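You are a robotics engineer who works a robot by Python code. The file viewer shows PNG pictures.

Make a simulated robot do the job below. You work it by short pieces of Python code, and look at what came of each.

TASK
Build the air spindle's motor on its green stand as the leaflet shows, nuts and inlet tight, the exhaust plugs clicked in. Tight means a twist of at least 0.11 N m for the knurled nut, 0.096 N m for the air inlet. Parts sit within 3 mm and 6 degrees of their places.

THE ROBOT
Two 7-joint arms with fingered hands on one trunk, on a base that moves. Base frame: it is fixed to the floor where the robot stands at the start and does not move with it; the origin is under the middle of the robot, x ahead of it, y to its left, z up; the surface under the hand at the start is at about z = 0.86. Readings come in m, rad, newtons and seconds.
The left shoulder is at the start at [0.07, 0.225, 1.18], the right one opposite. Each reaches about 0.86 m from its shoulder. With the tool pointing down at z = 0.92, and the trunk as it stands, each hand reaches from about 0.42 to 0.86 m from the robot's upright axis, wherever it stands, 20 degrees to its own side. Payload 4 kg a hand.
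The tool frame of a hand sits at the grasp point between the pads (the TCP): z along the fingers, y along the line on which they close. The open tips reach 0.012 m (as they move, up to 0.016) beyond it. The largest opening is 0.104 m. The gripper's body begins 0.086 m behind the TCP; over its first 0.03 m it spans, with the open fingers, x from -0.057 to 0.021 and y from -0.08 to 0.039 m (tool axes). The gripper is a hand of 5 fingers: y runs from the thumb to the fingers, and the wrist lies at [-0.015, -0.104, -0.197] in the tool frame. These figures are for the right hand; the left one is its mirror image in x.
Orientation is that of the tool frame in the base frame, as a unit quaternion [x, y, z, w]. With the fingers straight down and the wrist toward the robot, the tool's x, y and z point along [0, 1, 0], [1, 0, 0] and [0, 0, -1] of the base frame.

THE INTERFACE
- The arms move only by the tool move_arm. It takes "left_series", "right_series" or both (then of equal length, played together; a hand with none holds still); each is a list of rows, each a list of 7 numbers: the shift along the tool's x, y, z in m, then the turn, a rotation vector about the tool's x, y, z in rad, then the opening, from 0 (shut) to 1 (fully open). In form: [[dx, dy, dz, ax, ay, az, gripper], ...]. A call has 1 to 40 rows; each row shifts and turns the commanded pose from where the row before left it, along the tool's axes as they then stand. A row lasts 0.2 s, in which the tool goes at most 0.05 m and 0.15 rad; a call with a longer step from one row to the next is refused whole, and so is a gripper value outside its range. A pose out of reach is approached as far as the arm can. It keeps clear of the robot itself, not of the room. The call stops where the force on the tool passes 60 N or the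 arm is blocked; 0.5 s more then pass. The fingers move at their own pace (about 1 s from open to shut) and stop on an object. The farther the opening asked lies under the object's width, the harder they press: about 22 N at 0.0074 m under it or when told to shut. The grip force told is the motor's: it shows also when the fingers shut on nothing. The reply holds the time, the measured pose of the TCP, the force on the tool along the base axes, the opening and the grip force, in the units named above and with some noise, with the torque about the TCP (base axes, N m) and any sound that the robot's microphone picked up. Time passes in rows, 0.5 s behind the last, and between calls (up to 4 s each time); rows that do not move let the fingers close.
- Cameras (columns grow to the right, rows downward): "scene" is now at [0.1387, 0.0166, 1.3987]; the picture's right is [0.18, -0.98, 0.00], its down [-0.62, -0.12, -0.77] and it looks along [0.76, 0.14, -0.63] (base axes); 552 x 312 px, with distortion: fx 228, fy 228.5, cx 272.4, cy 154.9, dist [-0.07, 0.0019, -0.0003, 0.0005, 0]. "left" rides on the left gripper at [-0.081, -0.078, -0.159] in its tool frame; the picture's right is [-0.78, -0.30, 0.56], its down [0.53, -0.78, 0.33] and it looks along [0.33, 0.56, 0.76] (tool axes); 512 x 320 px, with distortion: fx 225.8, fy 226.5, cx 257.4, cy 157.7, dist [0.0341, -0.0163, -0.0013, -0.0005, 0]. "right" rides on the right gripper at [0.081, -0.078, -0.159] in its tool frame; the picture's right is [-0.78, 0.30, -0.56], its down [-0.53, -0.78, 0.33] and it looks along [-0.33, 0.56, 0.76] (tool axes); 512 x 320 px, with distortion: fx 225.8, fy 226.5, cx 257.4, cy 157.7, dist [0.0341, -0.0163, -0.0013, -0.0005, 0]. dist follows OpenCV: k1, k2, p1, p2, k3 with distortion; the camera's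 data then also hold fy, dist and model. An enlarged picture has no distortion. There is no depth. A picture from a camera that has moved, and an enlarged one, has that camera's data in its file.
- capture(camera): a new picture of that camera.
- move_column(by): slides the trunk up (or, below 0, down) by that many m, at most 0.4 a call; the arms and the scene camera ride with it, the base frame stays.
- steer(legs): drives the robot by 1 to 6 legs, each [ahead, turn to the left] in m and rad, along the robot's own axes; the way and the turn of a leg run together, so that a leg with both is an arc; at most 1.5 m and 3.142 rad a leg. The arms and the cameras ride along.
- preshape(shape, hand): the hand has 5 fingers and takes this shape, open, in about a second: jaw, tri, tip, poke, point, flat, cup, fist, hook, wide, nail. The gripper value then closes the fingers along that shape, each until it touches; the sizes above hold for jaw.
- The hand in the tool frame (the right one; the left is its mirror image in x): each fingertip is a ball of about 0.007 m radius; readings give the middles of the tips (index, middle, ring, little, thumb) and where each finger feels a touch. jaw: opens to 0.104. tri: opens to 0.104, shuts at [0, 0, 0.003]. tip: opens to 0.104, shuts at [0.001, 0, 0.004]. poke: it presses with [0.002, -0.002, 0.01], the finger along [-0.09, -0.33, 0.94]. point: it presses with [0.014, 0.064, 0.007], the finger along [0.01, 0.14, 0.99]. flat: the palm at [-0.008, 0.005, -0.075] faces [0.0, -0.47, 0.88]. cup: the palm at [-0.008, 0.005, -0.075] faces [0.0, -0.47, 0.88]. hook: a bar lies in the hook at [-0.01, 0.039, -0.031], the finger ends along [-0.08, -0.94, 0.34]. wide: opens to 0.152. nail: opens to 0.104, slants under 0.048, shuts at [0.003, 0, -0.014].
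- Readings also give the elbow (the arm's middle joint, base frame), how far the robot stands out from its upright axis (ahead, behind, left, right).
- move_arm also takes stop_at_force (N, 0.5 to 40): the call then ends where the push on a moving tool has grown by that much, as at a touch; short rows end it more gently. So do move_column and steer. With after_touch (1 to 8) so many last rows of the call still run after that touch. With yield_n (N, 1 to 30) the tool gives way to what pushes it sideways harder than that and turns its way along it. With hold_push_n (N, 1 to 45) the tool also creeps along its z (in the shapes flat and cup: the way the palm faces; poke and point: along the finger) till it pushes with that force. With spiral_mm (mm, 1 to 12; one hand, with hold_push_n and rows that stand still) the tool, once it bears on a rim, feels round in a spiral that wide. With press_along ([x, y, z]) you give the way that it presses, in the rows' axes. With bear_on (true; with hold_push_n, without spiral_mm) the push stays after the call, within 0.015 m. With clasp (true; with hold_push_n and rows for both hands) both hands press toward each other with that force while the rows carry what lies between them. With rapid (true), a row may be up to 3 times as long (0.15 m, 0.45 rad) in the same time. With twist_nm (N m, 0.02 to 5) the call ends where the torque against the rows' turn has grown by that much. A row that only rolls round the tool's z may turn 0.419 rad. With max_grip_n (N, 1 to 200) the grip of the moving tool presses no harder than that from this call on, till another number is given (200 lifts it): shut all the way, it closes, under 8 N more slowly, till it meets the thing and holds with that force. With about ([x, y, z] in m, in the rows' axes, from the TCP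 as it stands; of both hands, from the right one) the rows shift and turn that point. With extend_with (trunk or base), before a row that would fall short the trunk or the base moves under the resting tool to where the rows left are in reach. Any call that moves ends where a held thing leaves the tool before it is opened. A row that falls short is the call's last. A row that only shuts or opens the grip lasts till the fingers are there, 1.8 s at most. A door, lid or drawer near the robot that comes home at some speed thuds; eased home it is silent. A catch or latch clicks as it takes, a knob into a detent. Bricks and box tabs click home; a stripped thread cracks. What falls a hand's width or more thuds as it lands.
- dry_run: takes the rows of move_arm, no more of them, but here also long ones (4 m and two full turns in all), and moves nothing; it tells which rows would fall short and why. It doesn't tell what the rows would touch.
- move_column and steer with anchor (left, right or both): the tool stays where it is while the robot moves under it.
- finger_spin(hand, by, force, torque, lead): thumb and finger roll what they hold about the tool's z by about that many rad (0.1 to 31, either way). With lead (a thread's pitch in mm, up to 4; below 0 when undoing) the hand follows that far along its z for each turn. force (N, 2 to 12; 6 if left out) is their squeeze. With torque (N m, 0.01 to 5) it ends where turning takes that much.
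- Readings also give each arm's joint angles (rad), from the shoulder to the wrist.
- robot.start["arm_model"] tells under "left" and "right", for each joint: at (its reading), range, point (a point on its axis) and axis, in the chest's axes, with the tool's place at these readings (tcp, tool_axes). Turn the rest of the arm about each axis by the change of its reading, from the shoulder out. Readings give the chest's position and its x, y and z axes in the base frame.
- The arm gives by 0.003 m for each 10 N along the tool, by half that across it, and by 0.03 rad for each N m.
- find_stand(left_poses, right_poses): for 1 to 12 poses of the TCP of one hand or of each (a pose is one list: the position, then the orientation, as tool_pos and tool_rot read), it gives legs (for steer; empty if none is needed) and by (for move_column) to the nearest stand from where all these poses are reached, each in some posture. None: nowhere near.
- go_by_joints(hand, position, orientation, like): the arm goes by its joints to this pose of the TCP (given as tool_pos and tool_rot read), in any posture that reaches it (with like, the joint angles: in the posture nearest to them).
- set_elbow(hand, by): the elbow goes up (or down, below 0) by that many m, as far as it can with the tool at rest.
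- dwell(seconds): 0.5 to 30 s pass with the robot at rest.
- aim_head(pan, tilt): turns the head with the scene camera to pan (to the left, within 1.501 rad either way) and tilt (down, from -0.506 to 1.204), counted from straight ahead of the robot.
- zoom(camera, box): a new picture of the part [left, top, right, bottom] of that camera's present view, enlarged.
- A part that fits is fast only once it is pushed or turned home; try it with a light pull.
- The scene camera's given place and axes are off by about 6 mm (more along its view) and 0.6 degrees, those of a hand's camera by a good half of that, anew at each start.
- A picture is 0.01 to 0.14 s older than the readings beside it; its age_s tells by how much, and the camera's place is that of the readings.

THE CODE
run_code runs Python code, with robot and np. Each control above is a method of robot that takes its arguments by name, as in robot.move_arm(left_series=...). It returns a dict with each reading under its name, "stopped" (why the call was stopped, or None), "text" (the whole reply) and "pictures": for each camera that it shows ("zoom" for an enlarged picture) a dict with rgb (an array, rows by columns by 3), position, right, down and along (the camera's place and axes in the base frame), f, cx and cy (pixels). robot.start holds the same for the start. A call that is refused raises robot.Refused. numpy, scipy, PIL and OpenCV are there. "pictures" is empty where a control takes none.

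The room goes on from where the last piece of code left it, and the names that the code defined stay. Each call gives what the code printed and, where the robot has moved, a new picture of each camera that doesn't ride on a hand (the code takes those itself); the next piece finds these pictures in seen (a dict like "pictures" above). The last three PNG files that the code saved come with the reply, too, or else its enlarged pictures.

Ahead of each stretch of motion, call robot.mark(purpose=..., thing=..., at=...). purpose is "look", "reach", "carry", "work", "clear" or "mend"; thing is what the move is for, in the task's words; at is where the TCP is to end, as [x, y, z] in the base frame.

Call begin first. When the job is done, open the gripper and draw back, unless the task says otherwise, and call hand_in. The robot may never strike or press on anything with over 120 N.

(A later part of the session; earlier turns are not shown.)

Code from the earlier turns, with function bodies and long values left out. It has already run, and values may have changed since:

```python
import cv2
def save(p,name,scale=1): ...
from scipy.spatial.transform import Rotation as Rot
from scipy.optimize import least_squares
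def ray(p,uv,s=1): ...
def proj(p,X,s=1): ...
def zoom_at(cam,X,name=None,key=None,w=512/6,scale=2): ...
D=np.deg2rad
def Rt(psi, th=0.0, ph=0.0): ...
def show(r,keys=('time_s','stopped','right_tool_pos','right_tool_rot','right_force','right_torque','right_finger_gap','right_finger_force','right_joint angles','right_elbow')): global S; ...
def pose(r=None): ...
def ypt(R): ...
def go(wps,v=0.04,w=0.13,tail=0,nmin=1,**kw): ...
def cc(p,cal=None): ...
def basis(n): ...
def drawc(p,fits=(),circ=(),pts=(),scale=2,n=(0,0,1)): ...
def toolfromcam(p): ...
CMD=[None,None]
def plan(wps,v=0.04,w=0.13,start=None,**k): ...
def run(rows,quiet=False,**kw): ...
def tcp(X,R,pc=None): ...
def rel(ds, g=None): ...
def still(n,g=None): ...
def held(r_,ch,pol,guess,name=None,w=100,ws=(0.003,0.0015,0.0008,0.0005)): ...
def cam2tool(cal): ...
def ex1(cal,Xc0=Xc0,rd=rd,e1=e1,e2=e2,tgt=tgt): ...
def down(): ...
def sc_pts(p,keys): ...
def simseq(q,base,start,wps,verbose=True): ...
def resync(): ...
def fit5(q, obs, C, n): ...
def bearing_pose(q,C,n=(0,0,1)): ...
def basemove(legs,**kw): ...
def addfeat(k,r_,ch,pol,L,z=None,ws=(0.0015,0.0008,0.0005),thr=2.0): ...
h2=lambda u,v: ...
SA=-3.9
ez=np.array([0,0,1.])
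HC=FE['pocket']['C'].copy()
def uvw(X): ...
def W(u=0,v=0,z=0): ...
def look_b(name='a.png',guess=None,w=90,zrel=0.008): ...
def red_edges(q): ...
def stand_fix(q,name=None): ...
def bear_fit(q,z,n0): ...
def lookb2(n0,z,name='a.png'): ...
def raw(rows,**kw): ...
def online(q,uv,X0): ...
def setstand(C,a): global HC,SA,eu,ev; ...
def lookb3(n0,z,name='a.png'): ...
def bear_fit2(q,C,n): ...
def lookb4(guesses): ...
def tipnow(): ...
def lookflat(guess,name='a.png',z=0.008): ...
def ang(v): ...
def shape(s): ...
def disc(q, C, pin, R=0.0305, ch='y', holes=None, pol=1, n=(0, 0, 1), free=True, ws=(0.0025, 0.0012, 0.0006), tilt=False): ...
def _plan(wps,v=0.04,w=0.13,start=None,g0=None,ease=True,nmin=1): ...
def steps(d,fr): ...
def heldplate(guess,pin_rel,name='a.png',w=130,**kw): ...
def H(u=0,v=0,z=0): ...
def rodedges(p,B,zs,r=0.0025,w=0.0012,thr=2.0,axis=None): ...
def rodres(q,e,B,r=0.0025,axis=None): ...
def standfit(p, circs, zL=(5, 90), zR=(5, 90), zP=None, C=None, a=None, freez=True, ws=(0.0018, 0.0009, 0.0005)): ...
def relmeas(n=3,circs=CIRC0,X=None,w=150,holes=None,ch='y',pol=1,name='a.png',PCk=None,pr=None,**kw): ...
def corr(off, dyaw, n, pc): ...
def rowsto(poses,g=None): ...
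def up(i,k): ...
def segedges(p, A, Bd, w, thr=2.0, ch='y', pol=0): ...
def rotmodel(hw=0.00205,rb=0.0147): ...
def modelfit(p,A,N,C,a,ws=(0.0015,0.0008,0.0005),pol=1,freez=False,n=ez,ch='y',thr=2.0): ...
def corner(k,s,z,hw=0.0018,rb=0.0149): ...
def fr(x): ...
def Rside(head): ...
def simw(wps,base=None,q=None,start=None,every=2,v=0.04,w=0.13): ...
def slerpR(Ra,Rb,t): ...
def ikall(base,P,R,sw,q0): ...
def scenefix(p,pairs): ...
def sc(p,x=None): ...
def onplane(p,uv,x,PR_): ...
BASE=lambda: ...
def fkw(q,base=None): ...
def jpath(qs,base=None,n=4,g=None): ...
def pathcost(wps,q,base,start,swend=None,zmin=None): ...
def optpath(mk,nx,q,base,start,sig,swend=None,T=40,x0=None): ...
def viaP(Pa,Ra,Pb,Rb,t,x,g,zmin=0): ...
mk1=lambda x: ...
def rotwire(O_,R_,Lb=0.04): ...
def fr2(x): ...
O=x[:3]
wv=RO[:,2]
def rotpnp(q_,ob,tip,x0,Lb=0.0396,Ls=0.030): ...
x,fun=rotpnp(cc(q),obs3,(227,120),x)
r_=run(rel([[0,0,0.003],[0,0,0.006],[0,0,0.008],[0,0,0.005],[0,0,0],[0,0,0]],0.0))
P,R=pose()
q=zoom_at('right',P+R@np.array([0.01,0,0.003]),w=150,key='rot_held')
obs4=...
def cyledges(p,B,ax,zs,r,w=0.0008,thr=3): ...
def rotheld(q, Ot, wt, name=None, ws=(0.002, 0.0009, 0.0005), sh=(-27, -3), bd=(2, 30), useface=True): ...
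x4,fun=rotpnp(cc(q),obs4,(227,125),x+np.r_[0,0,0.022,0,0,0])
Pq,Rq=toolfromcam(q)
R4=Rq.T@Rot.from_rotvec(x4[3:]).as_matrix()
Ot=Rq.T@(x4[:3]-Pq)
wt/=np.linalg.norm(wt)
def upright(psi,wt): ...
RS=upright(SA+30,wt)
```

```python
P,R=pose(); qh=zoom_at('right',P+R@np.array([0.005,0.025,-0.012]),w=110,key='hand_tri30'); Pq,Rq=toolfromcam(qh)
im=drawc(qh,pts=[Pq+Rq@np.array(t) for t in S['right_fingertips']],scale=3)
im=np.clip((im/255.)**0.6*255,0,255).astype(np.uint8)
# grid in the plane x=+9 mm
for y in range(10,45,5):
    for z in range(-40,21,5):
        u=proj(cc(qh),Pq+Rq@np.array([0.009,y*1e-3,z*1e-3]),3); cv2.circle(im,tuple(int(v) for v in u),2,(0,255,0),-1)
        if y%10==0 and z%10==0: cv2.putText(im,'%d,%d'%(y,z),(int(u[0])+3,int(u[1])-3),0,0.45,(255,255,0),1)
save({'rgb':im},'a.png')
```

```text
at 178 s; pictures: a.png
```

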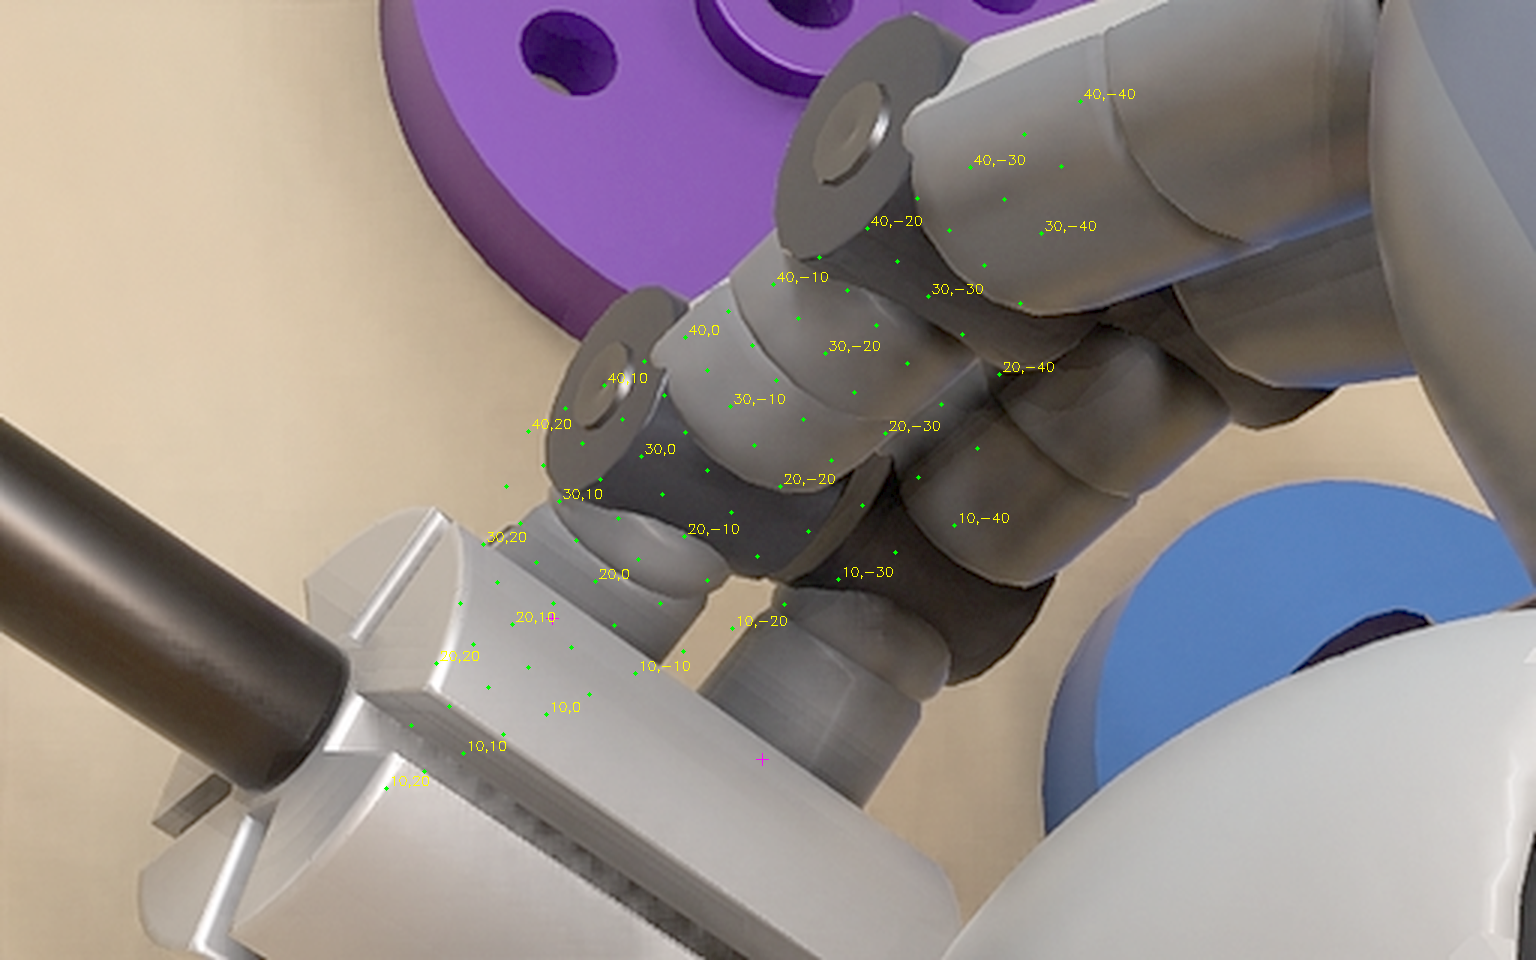

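```python
wt=np.array([-0.9985,-0.008,0.055]); wt/=np.linalg.norm(wt); Ot=np.array([0.0238,-0.0003,-0.0018]); TIP=Ot-wt*0.030
RS=upright(SA+44,wt); print(ypt(RS))
for hd in(57.4,70):
  for z in(30,72,160):
    for sw in(35,50,62):
        qq_,e,c,E=ikall((0.0425,0.353,hd,1.352),H(0,0,z),RS,sw,np.array([1.0,0.7,-1.8,0.9,-2.6,1.6,-2.4])); print(hd,z,sw,qq_.round(2),'e %.4f clr %.3f'%(e,c),E.round(2))
st=(CMD[0].copy(),CMD[1].copy()); q0=np.array(S['right_joint angles'])
PH=tcp(H(0,0,68),RS,TIP); print(PH, PH[2]-HC[2])
Plift=st[0]+[0,0,0.045]
def mk2(x):
    return [(Plift,st[1],0.),viaP(Plift,st[1],PH,RS,0.33,x[:6],0.,0.99),viaP(Plift,st[1],PH,RS,0.66,x[6:12],0.,1.06),(PH+W(-45,0,12),RS,0.),(PH,RS,0.)]
x2,i2=optpath(mk2,12,q0,BASE(),st,np.array(([.015]*3+[.12]*3)*2),swend=50,T=50)
oo=simw(mk2(x2),every=1)
```

```text
(np.float64(26.43), np.float64(-93.15), np.float64(0.46))
57.4 30 35 [ 1.09  0.67 -2.04  0.81 -2.88  1.61 -2.37] e 0.0000 clr 0.066 [0.56 0.39 1.22]
57.4 30 50 [ 1.19  0.61 -2.34  0.81 -2.64  1.57 -2.27] e 0.0000 clr 0.091 [0.56 0.41 1.24]
57.4 30 62 [ 1.25  0.55 -2.57  0.81 -2.45  1.52 -2.2 ] e 0.0000 clr 0.109 [0.55 0.43 1.25]
57.4 72 35 [ 1.22  0.76 -2.1   1.   -2.86  1.68 -2.4 ] e 0.0000 clr 0.092 [0.58 0.37 1.26]
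57.4 72 50 [ 1.35  0.68 -2.42  1.   -2.63  1.63 -2.28] e 0.0000 clr 0.120 [0.57 0.4  1.28]
57.4 72 62 [ 1.42  0.6  -2.64  1.   -2.44  1.57 -2.19] e 0.0000 clr 0.139 [0.57 0.42 1.29]
57.4 160 35 [ 1.51  0.87 -2.25  1.27 -2.81  1.77 -2.47] e 0.0000 clr 0.148 [0.59 0.35 1.33]
57.4 160 50 [ 1.66  0.76 -2.58  1.27 -2.58  1.7  -2.32] e 0.0000 clr 0.175 [0.59 0.38 1.36]
57.4 160 62 [ 1.73  0.65 -2.79  1.27 -2.41  1.62 -2.22] e 0.0000 clr 0.192 [0.58 0.41 1.38]
70 30 35 [ 0.92  1.01 -1.81  1.03 -2.95  1.68 -2.32] e 0.0000 clr 0.084 [0.58 0.39 1.23]
70 30 50 [ 1.12  0.96 -2.22  1.03 -2.72  1.64 -2.19] e 0.0000 clr 0.114 [0.58 0.42 1.25]
70 30 62 [ 1.24  0.89 -2.49  1.03 -2.53  1.59 -2.1 ] e 0.0000 clr 0.136 [0.58 0.44 1.27]
70 72 35 [ 1.07  1.11 -1.92  1.2  -2.93  1.74 -2.35] e 0.0000 clr 0.108 [0.6  0.38 1.27]
70 72 50 [ 1.32  1.03 -2.36  1.2  -2.7   1.69 -2.21] e 0.0000 clr 0.140 [0.6  0.41 1.29]
70 72 62 [ 1.44  0.94 -2.64  1.2  -2.52  1.63 -2.1 ] e 0.0000 clr 0.161 [0.59 0.44 1.31]
70 160 35 [ 1.55  1.24 -2.29  1.44 -2.87  1.81 -2.43] e 0.0000 clr 0.158 [0.61 0.35 1.34]
70 160 50 [ 1.8   1.1  -2.73  1.44 -2.65  1.74 -2.26] e 0.0000 clr 0.188 [0.6  0.39 1.37]
70 160 62 [ 1.88  0.97 -2.96  1.44 -2.48  1.66 -2.14] e 0.0000 clr 0.207 [0.6  0.42 1.39]
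[0.8512 0.4439 1.0859] 0.1218598114209366
458 4.94 {'n': 24, 'mg': np.float64(0.16), 'elb': np.float64(0.006), 'clr': np.float64(0.092), 'err': np.float64(0.0), 'wall': np.float64(0.077), 'sw': 45, 'q': array([ 1.49,  0.77, -2.41,  1.17, -2.68,  1.7 , -2.35])} [ 0.043 -0.031 -0.016  0.097 -0.206 -0.077 -0.038  0.023 -0.022 -0.016  0.303 -0.586]
0 [0.754 0.172 0.934]   q [ 0.39  1.67 -1.73  1.09 -2.48 -0.8  -1.79] sw 75 clr 0.121 err 0.0000 elbow [0.54 0.1  1.36]
1 [0.755 0.172 0.96 ]   q [ 0.4   1.77 -1.69  1.21 -2.51 -0.72 -1.8 ] sw 72 clr 0.129 err 0.0000 elbow [0.53 0.1  1.39]
2 [0.764 0.177 0.968]   q [ 0.45  1.84 -1.67  1.35 -2.46 -0.52 -1.91] sw 68 clr 0.121 err 0.0000 elbow [0.52 0.09 1.41]
3 [0.782 0.186 0.974]   q [ 0.54  1.86 -1.66  1.43 -2.4  -0.32 -2.04] sw 62 clr 0.121 err 0.0000 elbow [0.52 0.08 1.41]
4 [0.801 0.198 0.978]   q [ 0.78  1.87 -1.75  1.49 -2.31 -0.09 -2.25] sw 52 clr 0.125 err 0.0000 elbow [0.51 0.07 1.4 ]
5 [0.818 0.212 0.982]   q [ 1.29  1.89 -2.02  1.55 -2.45  0.18 -2.33] sw 35 clr 0.109 err 0.0000 elbow [0.49 0.05 1.36]
6 [0.828 0.226 0.988]   q [ 1.57  1.9  -2.17  1.61 -2.72  0.39 -2.2 ] sw 26 clr 0.094 err 0.0000 elbow [0.49 0.04 1.34]
7 [0.828 0.241 0.995]   q [ 1.56  1.85 -2.14  1.67 -2.71  0.6  -2.2 ] sw 24 clr 0.100 err 0.0000 elbow [0.5  0.05 1.34]
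8 [0.822 0.259 1.005]   q [ 1.55  1.77 -2.07  1.69 -2.59  0.82 -2.26] sw 22 clr 0.112 err 0.0000 elbow [0.52 0.07 1.34]
9 [0.814 0.281 1.015]   q [ 1.56  1.68 -2.03  1.7  -2.5   1.03 -2.29] sw 19 clr 0.122 err 0.0000 elbow [0.54 0.1  1.34]
10 [0.804 0.304 1.027]   q [ 1.58  1.56 -2.01  1.67 -2.41  1.23 -2.3 ] sw 18 clr 0.132 err 0.0000 elbow [0.56 0.13 1.34]
11 [0.794 0.327 1.037]   q [ 1.59  1.44 -2.    1.61 -2.32  1.4  -2.3 ] sw 17 clr 0.142 err 0.0000 elbow [0.58 0.17 1.34]
12 [0.786 0.348 1.048]   q [ 1.59  1.31 -1.99  1.52 -2.23  1.54 -2.31] sw 18 clr 0.153 err 0.0000 elbow [0.59 0.21 1.34]
13 [0.781 0.367 1.056]   q [ 1.58  1.19 -1.99  1.39 -2.14  1.65 -2.33] sw 19 clr 0.159 err 0.0000 elbow [0.6  0.25 1.34]
14 [0.78  0.381 1.063]   q [ 1.57  1.1  -2.01  1.32 -2.14  1.72 -2.34] sw 21 clr 0.158 err 0.0000 elbow [0.6  0.28 1.34]
15 [0.781 0.396 1.07 ]   q [ 1.57  1.05 -2.04  1.34 -2.22  1.76 -2.33] sw 22 clr 0.157 err 0.0000 elbow [0.6  0.29 1.34]
16 [0.783 0.411 1.077]   q [ 1.57  0.99 -2.08  1.35 -2.3   1.79 -2.32] sw 24 clr 0.157 err 0.0000 elbow [0.6  0.31 1.34]
17 [0.785 0.424 1.083]   q [ 1.57  0.94 -2.12  1.36 -2.37  1.82 -2.32] sw 26 clr 0.156 err 0.0000 elbow [0.6  0.33 1.34]
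18 [0.788 0.437 1.088]   q [ 1.56  0.89 -2.17  1.36 -2.44  1.84 -2.33] sw 28 clr 0.155 err 0.0000 elbow [0.6  0.34 1.34]
19 [0.793 0.447 1.093]   q [ 1.55  0.85 -2.22  1.35 -2.52  1.85 -2.34] sw 31 clr 0.154 err 0.0000 elbow [0.59 0.36 1.33]
20 [0.799 0.454 1.096]   q [ 1.54  0.82 -2.27  1.35 -2.59  1.86 -2.35] sw 35 clr 0.152 err 0.0000 elbow [0.59 0.36 1.33]
21 [0.806 0.457 1.098]   q [ 1.52  0.79 -2.33  1.34 -2.67  1.86 -2.35] sw 38 clr 0.149 err 0.0000 elbow [0.59 0.37 1.32]
22 [0.829 0.451 1.092]   q [ 1.5   0.79 -2.36  1.26 -2.71  1.79 -2.36] sw 41 clr 0.144 err 0.0000 elbow [0.59 0.37 1.32]
23 [0.851 0.444 1.086]   q [ 1.47  0.79 -2.36  1.17 -2.71  1.71 -2.37] sw 43 clr 0.139 err 0.0000 elbow [0.59 0.37 1.31]
at 178 s; pictures: none, as the robot has not moved
```

```python
def chain(*pts,n=4):
    out=[]
    for a,b in zip(pts[:-1],pts[1:]): out+=[np.array(a,float)+(np.array(b,float)-np.array(a,float))*t for t in np.linspace(0,1,n,endpoint=False)]
    return out+[np.array(pts[-1],float)]
BODY=chain((-15,-15,-112,38),(-15,-60,-150,45),(-15,-104,-197,50))+chain((30,-80,-160,15),(81,-78,-159,22))
def handtri(yb):
    return np.array(chain((9,yb,4,7),(9,yb+7.5,-9,8.5),(10,yb+14,-38,10),(10,30,-80,12))+chain((-9,yb,4,7),(-9,yb+7.5,-9,8.5),(-9,yb+14,-38,10),(-9,32,-80,12))
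      +chain((-28,30,-78,11),(-27,17,-29,8),(-26,-11,-48,8),(-25,-6,-64,7))+chain((-45,25,-72,11),(-42,15,-36,8),(-38,-12,-56,8))
      +chain((0,-yb-1,3,7),(0,-yb-9,-15,9),(3,-yb-18,-45,13),(3,-50,-75,18))+BODY)*1e-3
def obst(extra=()):
    # vertical cylinders: x,y,r,top
    o={'rodL':(*H(0,25)[:2],0.0025,HC[2]+0.0951),'rodR':(*H(0,-25)[:2],0.0025,HC[2]+0.0951),'pin':(*H(25,0)[:2],0.002,HC[2]+0.0527),'housing':(*HC[:2],0.036,HC[2]+STK['top']),'standbase':(*HC[:2],0.11,0.895),'table':(0.75,0.2,0.6,0.8675)}
    o.update(TRAY); o.update(extra); return o
STK={'top':0.0053}
TRAY={'sleeve':(0.742,0.049,0.036,0.946),'cup':(0.7104,0.2105,0.009,0.8975),'cyl':(0.6135,-0.067,0.03,0.908),'inlet':(0.7354,-0.0576,0.01,0.912),'purple':(0.8215,0.2463,0.035,0.882),'blue':(0.839,0.162,0.03,0.878),'n1':(0.907,0.30,0.008,0.884),'white':(0.645,0.29,0.02,0.88)}
for i in range(5): TRAY['v%d'%(i+1)]=(0.622-0.0026*i,0.2-0.036*i,0.006,0.908)
def collide(PP,RR,sph,ob=None,sub=3,top=5,skip=()):
    ob=ob or obst(); best={}
    for i in range(1,len(PP)):
        for t in np.linspace(0,1,sub+1)[1:]:
            P=PP[i-1]+(PP[i]-PP[i-1])*t; R=slerpR(RR[i-1],RR[i],t); X=P+sph[:,:3]@R.T
            ds={k:np.hypot(np.maximum(np.hypot(X[:,0]-o[0],X[:,1]-o[1])-o[2],0),np.maximum(X[:,2]-o[3],0))-sph[:,3] for k,o in ob.items() if k not in skip}
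            ds['wall']=0.945+0.07*X[:,1]-X[:,0]-sph[:,3]
            for k,d in ds.items():
                j=int(np.argmin(d))
                if k not in best or d[j]<best[k][0]: best[k]=(d[j],i,(sph[j,:3]*1e3).round().tolist())
    return [(k,round(v[0]*1e3,1),v[1],v[2]) for k,v in sorted(best.items(),key=lambda kv:kv[1][0])[:top]]
ROT=np.array([np.r_[Ot+wt*z,0.005] for z in np.arange(-0.026,0.057,0.006)]+[np.r_[Ot+wt*z,0.015] for z in(0.008,0.02,0.032)])
SPH=np.vstack([handtri(18.5),ROT])
rows,PP,RR=plan(mk2(x2)); print(collide(PP,RR,SPH,top=7))
for th_ in(38,42,44,47,50):
    R_=upright(SA+th_,wt); P1=tcp(H(0,0,68),R_,TIP); P2=tcp(H(0,0,-12),R_,TIP); print(th_,collide([P1,P2],[R_,R_],handtri(18.5),sub=40,top=4))
```

```text
[('rodL', np.float64(9.6), 24, [9.0, 28.0, -16.0]), ('rodR', np.float64(10.0), 24, [16.0, -0.0, -1.0]), ('pin', np.float64(25.0), 24, [50.0, -0.0, -3.0]), ('cup', np.float64(28.4), 1, [16.0, -0.0, -1.0]), ('table', np.float64(33.8), 1, [-8.0, -1.0, -0.0]), ('sleeve', np.float64(40.9), 1, [3.0, -43.0, -60.0]), ('blue', np.float64(44.0), 1, [-28.0, -1.0, 1.0])]
38 [('rodL', np.float64(0.0), 1, [-27.0, 17.0, -29.0]), ('pin', np.float64(1.4), 1, [9.0, 18.0, 4.0]), ('rodR', np.float64(7.1), 1, [0.0, -20.0, 3.0]), ('housing', np.float64(16.3), 1, [10.0, 31.0, -31.0])]
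42 [('rodL', np.float64(0.3), 1, [-9.0, 28.0, -16.0]), ('pin', np.float64(2.8), 1, [9.0, 18.0, 4.0]), ('rodR', np.float64(5.8), 1, [0.0, -20.0, 3.0]), ('housing', np.float64(16.3), 1, [10.0, 31.0, -31.0])]
44 [('rodL', np.float64(-0.4), 1, [-9.0, 28.0, -16.0]), ('pin', np.float64(3.4), 1, [9.0, 18.0, 4.0]), ('rodR', np.float64(5.1), 1, [0.0, -20.0, 3.0]), ('housing', np.float64(16.3), 1, [10.0, 31.0, -31.0])]
47 [('rodL', np.float64(-1.5), 1, [9.0, 28.0, -16.0]), ('rodR', np.float64(4.1), 1, [0.0, -20.0, 3.0]), ('pin', np.float64(4.4), 1, [9.0, 18.0, 4.0]), ('housing', np.float64(16.3), 1, [10.0, 31.0, -31.0])]
50 [('rodL', np.float64(-2.4), 1, [9.0, 28.0, -16.0]), ('rodR', np.float64(3.1), 1, [0.0, -20.0, 3.0]), ('pin', np.float64(5.5), 1, [9.0, 18.0, 4.0]), ('housing', np.float64(16.3), 1, [10.0, 31.0, -31.0])]
at 178 s; pictures: none, as the robot has not moved
```

```python
RS=upright(SA+43,wt); PH=tcp(H(0,0,70),RS,TIP)
w2=mk2(x2); rows,PP,RR=plan(w2,0.035,0.11); print(len(rows),robot.dry_run(right_series=rows)['text'].split('\n')[0]); print(collide(PP,RR,SPH,top=3))
robot.mark(purpose='carry',thing='rotor',at=[float(x) for x in tcp(H(0,0,-15),RS,TIP)])
r_=go(w2,v=0.035,w=0.11,tail=2,max_grip_n=14); print(r_['right_fingertips'],r_.get('right_touch'),r_['right_elbow'])
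P,R=pose(); q=zoom_at('right',H(0,0,90),w=190); save(q,'a.png',2)
qs=zoom_at('scene',H(0,0,80),w=92); save(qs,'b.png',2)
```

```text
28 every row is in reach
[('rodL', np.float64(10.9), 28, [16.0, -0.0, -1.0]), ('rodR', np.float64(10.9), 28, [16.0, -0.0, -1.0]), ('pin', np.float64(26.3), 28, [50.0, -0.0, -3.0])]
time_s 185.1 | stopped None | right_tool_pos [0.8526, 0.4414, 1.0889] | right_force [0.1, -0.3, -2.3] | right_torque [0.02, -0.01, -0.04] | right_finger_gap 0.0228 | right_finger_force 14.4 | right_joint angles [1.48, 0.78, -2.381, 1.166, -2.688, 1.712, -2.361] | 
  >> right_mean force: [-0.15, 0.1, -2.09]
  >> right_touch: [[0.008, 0.014, 0.003], [-0.0085, 0.0139, 0.0027], -, -, [0.0008, -0.0145, 0.0029]]
  >> right joints allow a turn about the tool's z of: [1.047, -0.698]
  >> stops so far: 1
  meas-cmd mm [ 1.4 -2.5  1. ] deg [-0.04  0.01  0.1 ] ypt [25.53, -93.18, 0.49] swivel,clear (43.7, 0.142)
[[0.0076, 0.0176, 0.0029], [-0.0078, 0.0174, 0.0045], [-0.025, -0.004, -0.0648], [-0.0367, -0.0054, -0.0702], [0.0001, -0.0195, 0.0033]] [[0.008, 0.014, 0.003], [-0.0085, 0.0139, 0.0027], None, None, [0.0008, -0.0145, 0.0029]] [0.5891, 0.3737, 1.3149]
at 185 s; pictures: scene, a.png, b.png
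```

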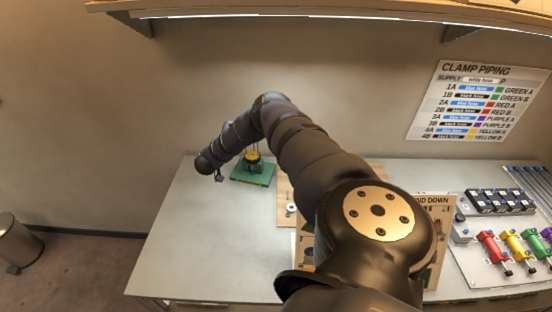

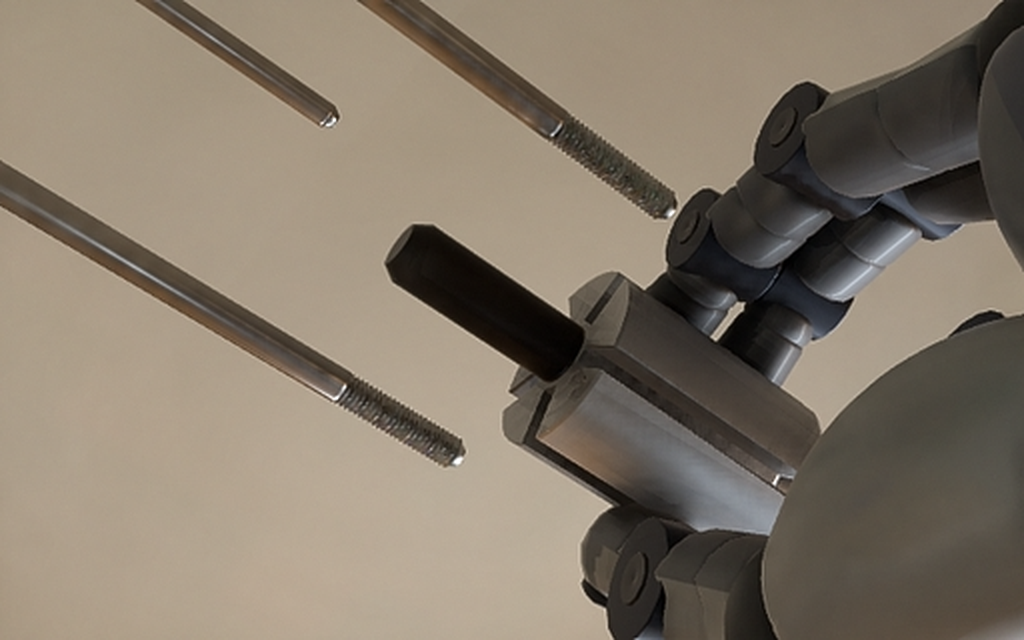

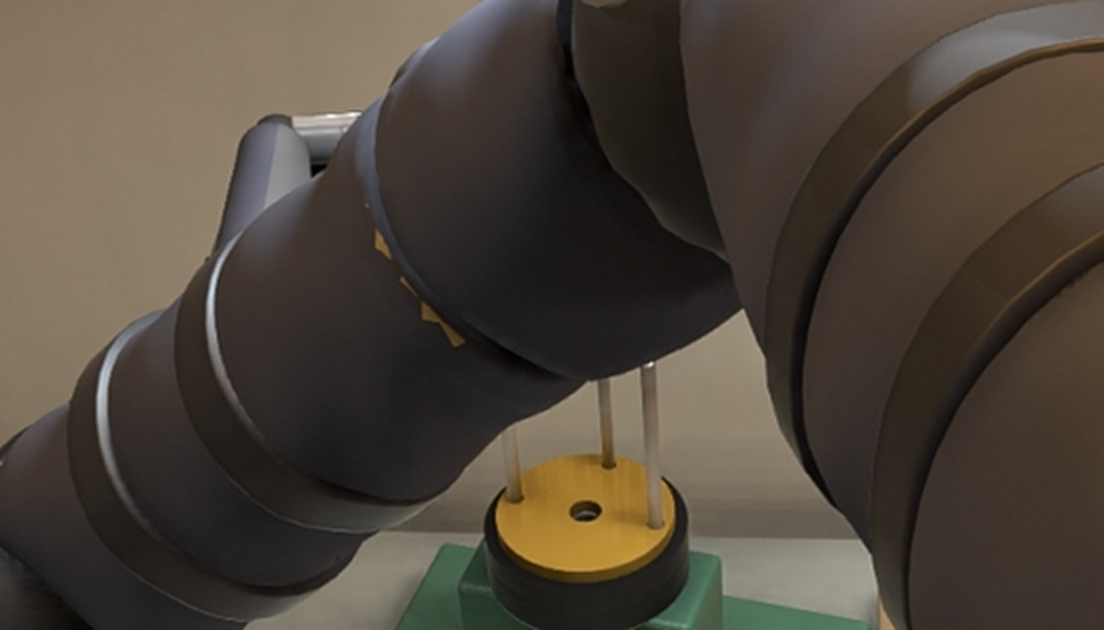

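```python
def postfit(q,C=None,a=None,zL=(40,72),zR=(20,72),zP=(25,48),ws=(0.002,0.001,0.0005),tips=None):
    qq=cc(q); C=HC.copy() if C is None else C.copy(); a=SA if a is None else a
    rb=lambda C,a:[C+0.025*np.array([np.cos(D(a+k)),np.sin(D(a+k)),0]) for k in(90,-90,0)]; rr=[0.0025,0.0025,0.002]
    for w in ws:
        er=[rodedges(q,B,np.arange(z[0],z[1],1.0)*1e-3,r_,w) if z else np.zeros((0,3)) for B,z,r_ in zip(rb(C,a),(zL,zR,zP),rr)]
        def f(x,sep=False):
            c_=C+np.array([x[0],x[1],x[2]]); a_=a+x[3]*2000; Bs=rb(c_,a_)
            o=[rodres(qq,e,B,r_) for e,B,r_ in zip(er,Bs,rr)]
            t=[3*(proj(qq,Bs[i]+ez*h,2)-np.array(uv))/2 for i,h,uv in (tips or [])]
            return o+t if sep else np.concatenate(o+t+[x[2:3]*100,[(a_-SA)*15]])
        s=least_squares(f,np.zeros(4),x_scale=1e-3,loss='cauchy',f_scale=0.5); res=f(s.x,True); C=C+s.x[:3]; a+=s.x[3]*2000
    uv=np.vstack([e[np.abs(r_)<0.8][:,:2] for e,r_ in zip(er,res) if len(e)])
    return {'C':C,'a':a,'uv':uv,'cnt':[int((np.abs(r_)<0.8).sum()) for r_ in res[:3]],'med':[round(float(np.median(r_)),2) if len(r_) else None for r_ in res[:3]],'tips':[t.round(1) for t in res[3:]]}
Pq,Rq=toolfromcam(q)
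print([proj(cc(q),X,2).round() for X in(H(0,25,95.1),H(0,-25,95.1),H(25,0,52.7))])
rays_=[ray(cc(q),uv,2) for uv in[(672,212),(461,459),(335,121)]]
def f(x): return np.concatenate([proj(cc(q),X+x,2)-np.array(uv) for X,uv in zip((H(0,25,95.1),H(0,-25,95.1),H(25,0,52.7)),[(672,212),(461,459),(335,121)])])
s=least_squares(f,np.zeros(3),x_scale=1e-3); print(s.x*1e3,s.fun.round(1))
fs=postfit(q,C=HC+s.x); print(fs['C'],fs['a'],fs['cnt'],fs['med']); print('stand axis at tip level in tool',Rq.T@(fs['C']+ez*0.07-Pq)*1e3,'vertical in tool',Rq.T@ez)
save({'rgb':drawc(q,[fs])},'b.png')
qh=zoom_at('right',Pq+Rq@np.array([0.02,0,0]),w=100,key='rot_held2')
im=cv2.resize(np.asarray(qh['rgb']).astype(np.uint8),None,fx=3,fy=3,interpolation=cv2.INTER_CUBIC); save({'rgb':np.clip((im/255.)**0.55*255,0,255).astype(np.uint8)},'a.png')
```

```text
[array([665., 211.]), array([454., 459.]), array([327., 121.])]
[0.383  0.4683 0.9607] [ 0.1 -0.8  0.3 -0.  -0.4  0.9]
[0.8511 0.4445 0.9654] -17.366134472234247 [49, 99, 44] [0.13, -0.07, 0.09]
stand axis at tip level in tool [50.8595  1.7081 -5.4556] vertical in tool [-0.9983 -0.0091  0.0569]
at 185 s; pictures: b.png, a.png
```

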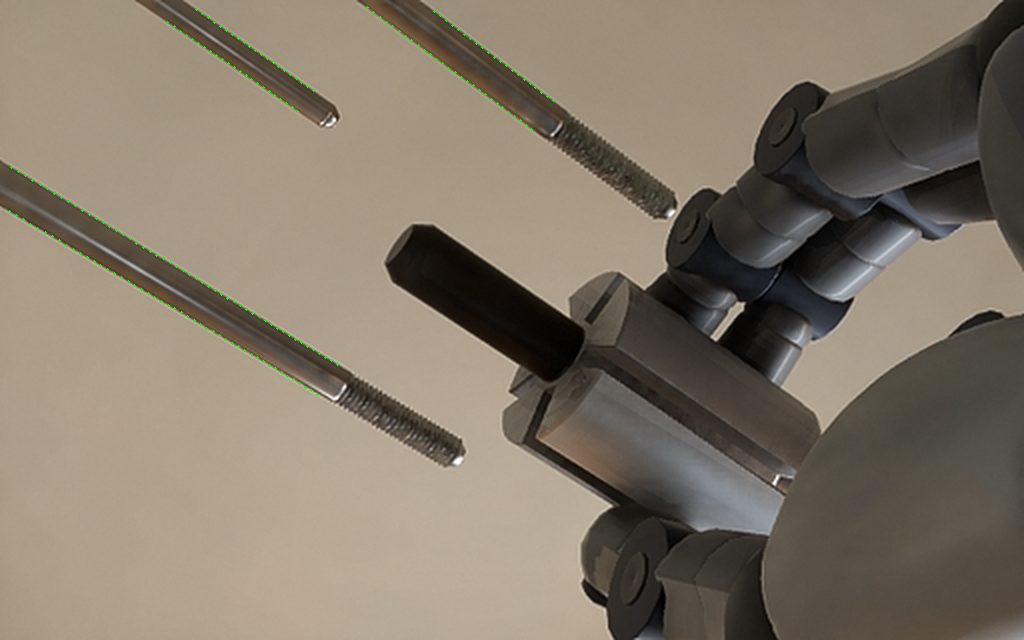

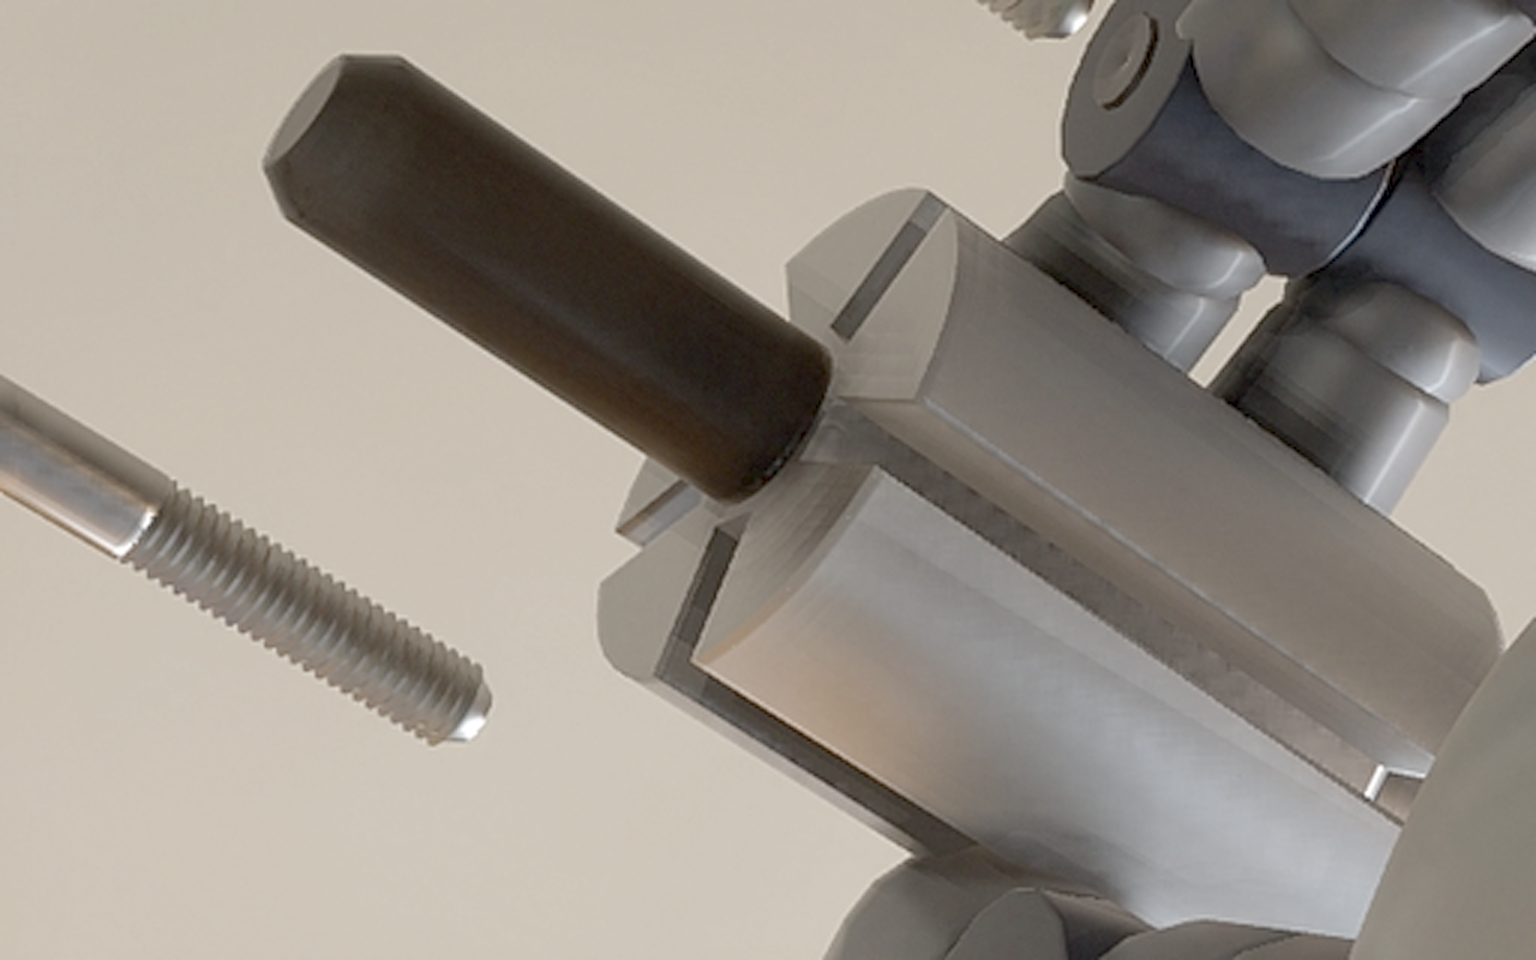

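```python
ob5=[((0,-1,0,15),(929,190)),((0,1,0,15),(948,209)),((1,-1,0,15),(923,401)),((1,1,0,15),(875,465)),((2,-1,0,15),(692,659)),((2,1,0,15),(650,682)),((3,-1,0,15),(599,586)),((3,1,0,15),(616,529)),((4,1,0,15),(786,264)),((1,-1,0,6),(838,398)),((1,1,0,6),(800,463)),((1,-1,1,6),(1384,768))]
Ph,Rh=toolfromcam(qh); qq=cc(qh)
e1=rodedges(qh,Ph+Rh@Ot,np.arange(-25,-7,0.6)*1e-3,0.005,0.0015,3,axis=Rh@wt)
def fit_rot(yprior):
    def f(x):
        R=Rh@Rot.from_rotvec(x[3:6]).as_matrix(); B=Ph+Rh@x[:3]; Lb,Ls,rs_,hw,rb,ri=x[6:12]
        X=[B+R@corner(k,s,z*Lb,hw,rb if r_==15 else ri) for (k,s,z,r_),_ in ob5]+[B+R@np.array([0,0,-Ls])]
        a=(proj(qq,np.array(X),3)-np.array([u for _,u in ob5]+[(304,111)],float)).ravel()/2.5
        w_=Rot.from_rotvec(x[3:6]).as_matrix()[:,2]
        return np.r_[a,rodres(qq,e1,B,rs_,R[:,2])*1.0,(Lb-0.0397)/0.0003,(Ls-0.030)/0.0003,(rs_-0.00495)/0.00007,(rb-0.01485)/0.00008,((x[:3]+w_*0.024)[1]+0.0003)/yprior,(w_[1]+0.007)/(yprior*25)]
    s=least_squares(f,np.r_[Ot,Rot.from_matrix(R4).as_rotvec(),0.0397,0.03,0.005,0.0019,0.01485,0.006],x_scale=[1e-3]*3+[0.03]*3+[1e-3]*6,loss='soft_l1')
    x=s.x; w_=Rot.from_rotvec(x[3:6]).as_matrix()[:,2]; print((x[:3]*1e3).round(2),w_.round(4),(x[6:]*1e3).round(2),'tip',((x[:3]-w_*x[7])*1e3).round(2),'at fingers',((x[:3]+w_*0.024)*1e3).round(2),round(s.cost,1)); return x,w_
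fit_rot(1.0); x5,w5=fit_rot(0.0004)
R5=Rot.from_rotvec(x5[3:6]).as_matrix(); print('slot stand angles',[round(ang(Rh@R5@corner(k,0,0))-SA,1) for k in range(5)])
Pq,Rq=toolfromcam(q); tipw=Pq+Rq@(x5[:3]-w5*x5[7]); print('tip - stand uvz',uvw(tipw-fs['C'])*1e3,'axis uv',uvw(Rq@w5))
```

```text
[23.91  0.67 -0.76] [-0.9977 -0.0145  0.0666] [39.69 30.09  4.93  2.01 14.85  5.81] tip [53.93  1.11 -2.76] at fingers [-0.04  0.32  0.84] 7.3
[24.1  0.4 -1.3] [-0.9976 -0.014   0.0673] [39.61 30.01  4.91  2.   14.82  5.75] tip [54.04  0.82 -3.32] at fingers [0.15 0.06 0.32] 8.1
slot stand angles [77.0, 149.0, -139.0, -67.0, 5.0]
tip - stand uvz [ 0.9164 -2.3149 66.9575] axis uv [ 0.0036 -0.011   0.9999]
at 185 s; pictures: none, as the robot has not moved
```

```python
TIP=x5[:3]-w5*x5[7]; Ot=x5[:3].copy(); wt=w5.copy()
P2,R2=corr((0.9,-2.3),0.0,Rq@w5,TIP)
r_=run(rowsto([(P2-ez*z*1e-3,R2) for z in[2,5]+list(np.linspace(9,53,12))]),stop_at_force=2.5)
print(r_['right_fingertips'],r_.get('right_touch'))
q=zoom_at('right',H(0,0,50),w=200); save(q,'a.png',2)
fs=postfit(q,zL=(12,45),zR=(12,45),zP=(15,45)); Pq,Rq=toolfromcam(q); print(fs['C'],fs['a'],fs['cnt'],fs['med']); print('tip - stand uvz',uvw(Pq+Rq@TIP-fs['C'])*1e3)
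save({'rgb':drawc(q,[fs],pts=[Pq+Rq@TIP])},'a.png')
```

```text
time_s 188.3 | stopped None | right_tool_pos [0.8514, 0.4464, 1.0365] | right_force [0.2, -0.4, -0.5] | right_torque [0.03, 0.01, 0.0] | right_finger_gap 0.0223 | right_finger_force 14.5 | right_joint angles [1.318, 0.675, -2.361, 0.962, -2.649, 1.637, -2.318] | 
  >> right_touch: [[0.0093, 0.0146, 0.0034], [-0.0095, 0.014, 0.0036], -, -, [-0.0006, -0.0146, 0.0035]]
  >> right joints allow a turn about the tool's z of: [0.698, -0.698]
  >> stops so far: 1
  meas-cmd mm [-0.1  0.3  1.3] deg [-0.02  0.04  0.13] ypt [25.59, -93.76, 0.79] swivel,clear (47.6, 0.113)
[[0.0088, 0.0172, 0.0039], [-0.0099, 0.0192, 0.0036], [-0.025, -0.004, -0.0648], [-0.0367, -0.0054, -0.0702], [-0.0005, -0.0198, 0.003]] [[0.0093, 0.0146, 0.0034], [-0.0095, 0.014, 0.0036], None, None, [-0.0006, -0.0146, 0.0035]]
[0.8497 0.4427 0.9689] -17.56331071464427 [65, 66, 37] [-0.02, -0.09, -0.04]
tip - stand uvz [-0.4187  2.2802 10.0149]
at 188 s; pictures: scene, a.png
```

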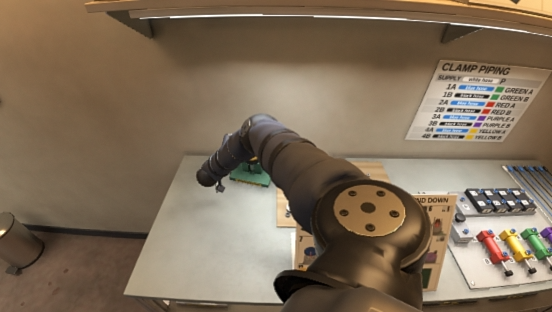

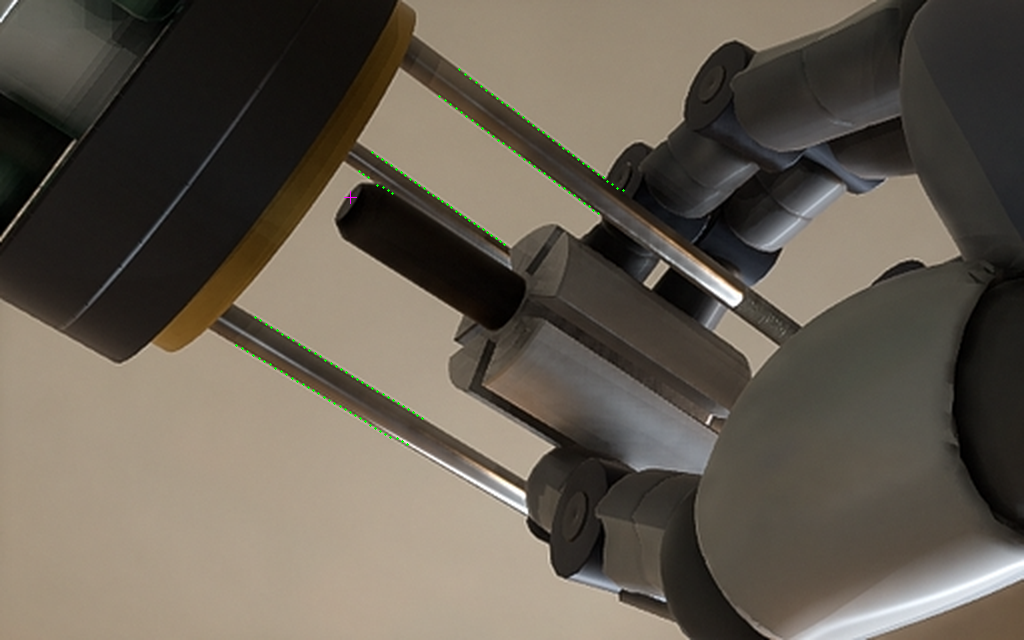

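```python
def sidemeas(name='a.png'):
    q=zoom_at('right',H(0,0,35),w=150); qq=cc(q); Pq,Rq=toolfromcam(q)
    rb=lambda C,a:[C+0.025*np.array([np.cos(D(a+k)),np.sin(D(a+k)),0]) for k in(90,-90,0)]; rr=[0.0025,0.0025,0.002]; C=HC.copy(); a=SA
    for w in(0.0015,0.0008,0.0005):
        er=[rodedges(q,B,np.arange(z[0],z[1],1.0)*1e-3,r_,w) for B,z,r_ in zip(rb(C,a),((10,40),(14,45),(15,30)),rr)]
        def f(x): return np.concatenate([rodres(qq,e,B,r_) for e,B,r_ in zip(er,rb(C+np.r_[x[:2],0],a+x[2]*2000),rr)]+[[(a+x[2]*2000-SA)*15]])
        s=least_squares(f,np.zeros(3),x_scale=1e-3,loss='cauchy',f_scale=0.5); C=C+np.r_[s.x[:2],0]; a+=s.x[2]*2000
    # shaft: keep the depth of the grip, free the sideways place and lean
    B=Pq+Rq@Ot; ax=Rq@wt; v=B-qq['position']; v[2]=0; v/=np.linalg.norm(v); sd=np.cross(ez,v)
    for w in(0.002,0.0008,0.0005):
        e1=rodedges(q,B,np.arange(-26,-7,0.6)*1e-3,0.00492,w,3,axis=ax)
        un=lambda x:(B+sd*x[0],(ax+sd*x[1]*30)/np.linalg.norm(ax+sd*x[1]*30))
        s=least_squares(lambda x:rodres(qq,e1,un(x)[0],0.00492,un(x)[1]),np.zeros(2),x_scale=1e-3,loss='cauchy',f_scale=0.5); B,ax=un(s.x)
    tip=B-ax*0.03
    print('stand',C.round(4),round(a,2),'tip-stand uvz',(uvw(tip-C)*1e3).round(2),'body-stand',(uvw(B+ax*0.024-C)*1e3).round(2),'axis',uvw(ax).round(4),'tip in tool',(Rq.T@(tip-Pq)*1e3).round(2),'view dir',uvw(v).round(2),len(e1),round(float(np.median(np.abs(s.fun))),2))
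    save({'rgb':drawc(q,[{'uv':np.vstack([e[:,:2] for e in er+[e1]])}],circ=[(tip,0.003),(B,0.0148),(C+ez*0.0053,0.030),(C,0.0344)])},name); return uvw(tip-C)*1e3,ax
for i in range(3): o_,ax_=sidemeas()
```

```text
stand [0.8496 0.4427 0.964 ] -17.55 tip-stand uvz [-0.65  1.44 14.95] body-stand [-0.19  2.28 68.94] axis [0.0086 0.0155 0.9998] tip in tool [54.06  0.05 -2.92] view dir [ 0.94 -0.33  0.  ] 64 0.3
stand [0.8496 0.4427 0.964 ] -17.55 tip-stand uvz [-0.65  1.44 14.95] body-stand [-0.18  2.28 68.94] axis [0.0086 0.0155 0.9998] tip in tool [54.06  0.05 -2.92] view dir [ 0.94 -0.33  0.  ] 64 0.3
stand [0.8496 0.4427 0.964 ] -17.55 tip-stand uvz [-0.65  1.45 14.95] body-stand [-0.19  2.28 68.94] axis [0.0086 0.0154 0.9998] tip in tool [54.06  0.05 -2.92] view dir [ 0.94 -0.33  0.  ] 64 0.29
at 188 s; pictures: a.png
```

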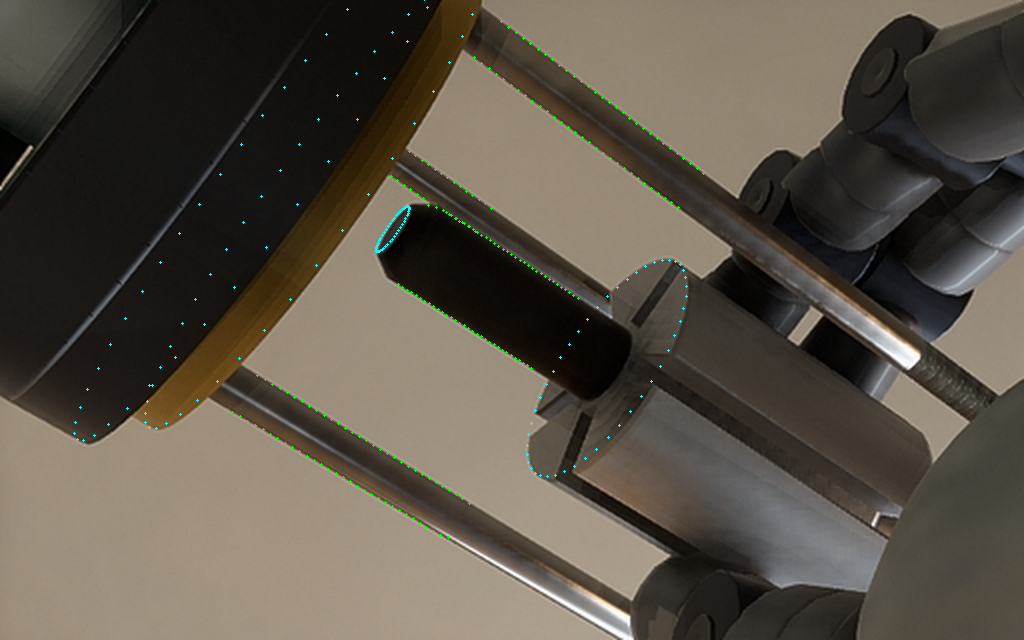

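```python
P,R=CMD; Q=Rot.from_rotvec(np.cross(ez,W(-0.3,0.75)/0.054)).as_matrix()
P2=P+W(0.35,-0.7); R2=Q@R
print('tip move',uvw(P2+R2@TIP-P-R@TIP)*1e3)
r_=run(rowsto([(P2-ez*z*1e-3,R2) for z in[2,5,7.5,10,12.5,15,17.5,20,22.5,25,27]]),stop_at_force=3)
print(r_['right_fingertips'],r_.get('right_touch'))
q=zoom_at('right',H(0,0,35),w=170); save(q,'a.png',2); Pq,Rq=toolfromcam(q); print(uvw(Pq+Rq@TIP-HC)*1e3)
```

```text
tip move [ 0.6508 -1.452   0.0088]
time_s 190.9 | stopped None | right_tool_pos [0.8522, 0.4464, 1.0096] | right_force [-0.9, -0.8, -0.7] | right_torque [0.03, 0.05, 0.02] | right_finger_gap 0.0203 | right_finger_force 13.9 | right_joint angles [1.225, 0.611, -2.354, 0.824, -2.632, 1.592, -2.309] | 
  >> right_touch: [[0.009, 0.0138, 0.0032], [-0.008, 0.0141, 0.0043], -, -, [-0.0004, -0.0143, 0.0024]]
  >> right joints allow a turn about the tool's z of: [0.524, -0.698]
  >> stops so far: 1
  meas-cmd mm [0.6 1.  0.9] deg [ 0.11 -0.31 -0.02] ypt [25.47, -94.59, 0.74] swivel,clear (50.0, 0.097)
[[0.0091, 0.0165, 0.0029], [-0.008, 0.0155, 0.004], [-0.025, -0.004, -0.0648], [-0.0363, -0.0062, -0.0711], [0.0002, -0.017, 0.0032]] [[0.009, 0.0138, 0.0032], [-0.008, 0.0141, 0.0043], None, None, [-0.0004, -0.0143, 0.0024]]
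[ -0.3909   1.8601 -11.5648]
at 191 s; pictures: scene, a.png
```

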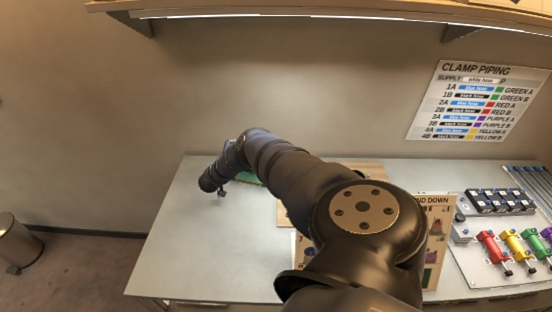

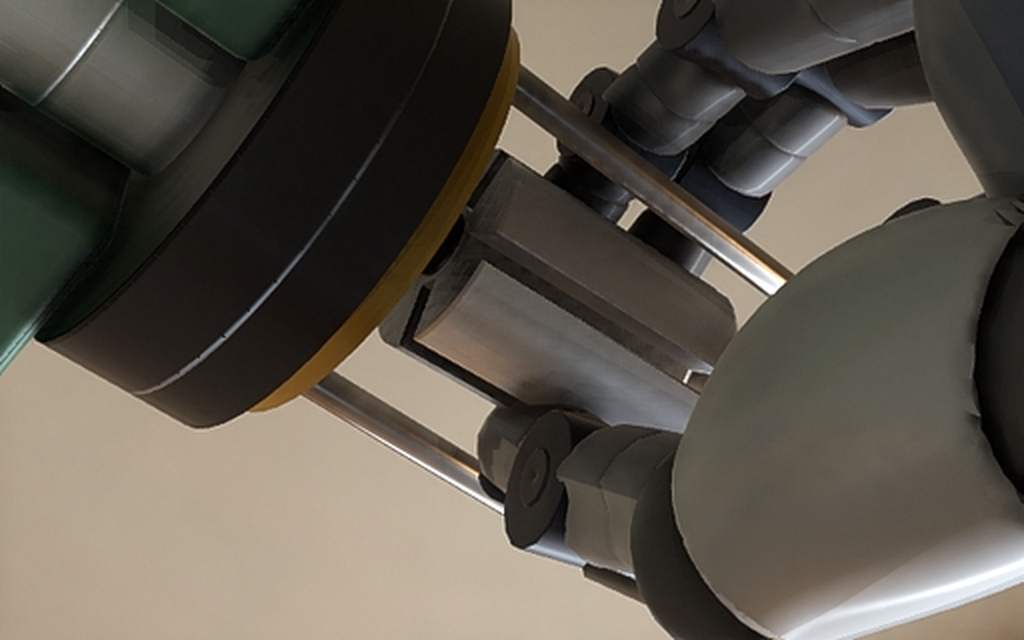

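```python
r_=run(rel([[0,0,-0.003]]*3+[[0,0,-0.002]]*2,0.0),stop_at_force=3)
print(r_['right_fingertips'],r_.get('right_touch'))
q=zoom_at('right',H(0,0,30),w=170); save(q,'a.png',2); Pq,Rq=toolfromcam(q); print(uvw(Pq+Rq@TIP-HC)*1e3)
```

```text
time_s 192.7 | stopped stopped in row 5 (right hand): the force on the tool changed by as much as was asked; the commanded pose now lies on the row's line, as far along as the tool got | right_tool_pos [0.8517, 0.4466, 0.9968] | right_force [-0.5, -1.1, 0.5] | right_torque [0.02, 0.04, 0.01] | right_finger_gap 0.0197 | right_finger_force 13.8 | right_joint angles [1.185, 0.586, -2.351, 0.766, -2.623, 1.567, -2.304] | 
  >> right_touch: [[0.0093, 0.0138, 0.0028], [-0.0069, 0.0148, 0.0037], -, -, [0.0001, -0.0142, 0.0024]]
  >> right joints allow a turn about the tool's z of: [0.349, -0.698]
  >> stops so far: 1
  >> stopped in row 5 (right hand): the force on the tool changed by as much as was asked; the commanded pose now lies on the row's line, as far along as the tool got
  meas-cmd mm [0.1 1.2 1.1] deg [ 0.14 -0.42  0.1 ] ypt [25.59, -94.62, 0.64] swivel,clear (51.0, 0.09)
[[0.0091, 0.0165, 0.0029], [-0.008, 0.0155, 0.004], [-0.025, -0.004, -0.0648], [-0.0363, -0.0062, -0.0711], [0.0017, -0.0163, 0.0026]] [[0.0093, 0.0138, 0.0028], [-0.0069, 0.0148, 0.0037], None, None, [0.0001, -0.0142, 0.0024]]
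[ -0.815   -0.3959 -22.3931]
at 193 s; pictures: scene, a.png
```

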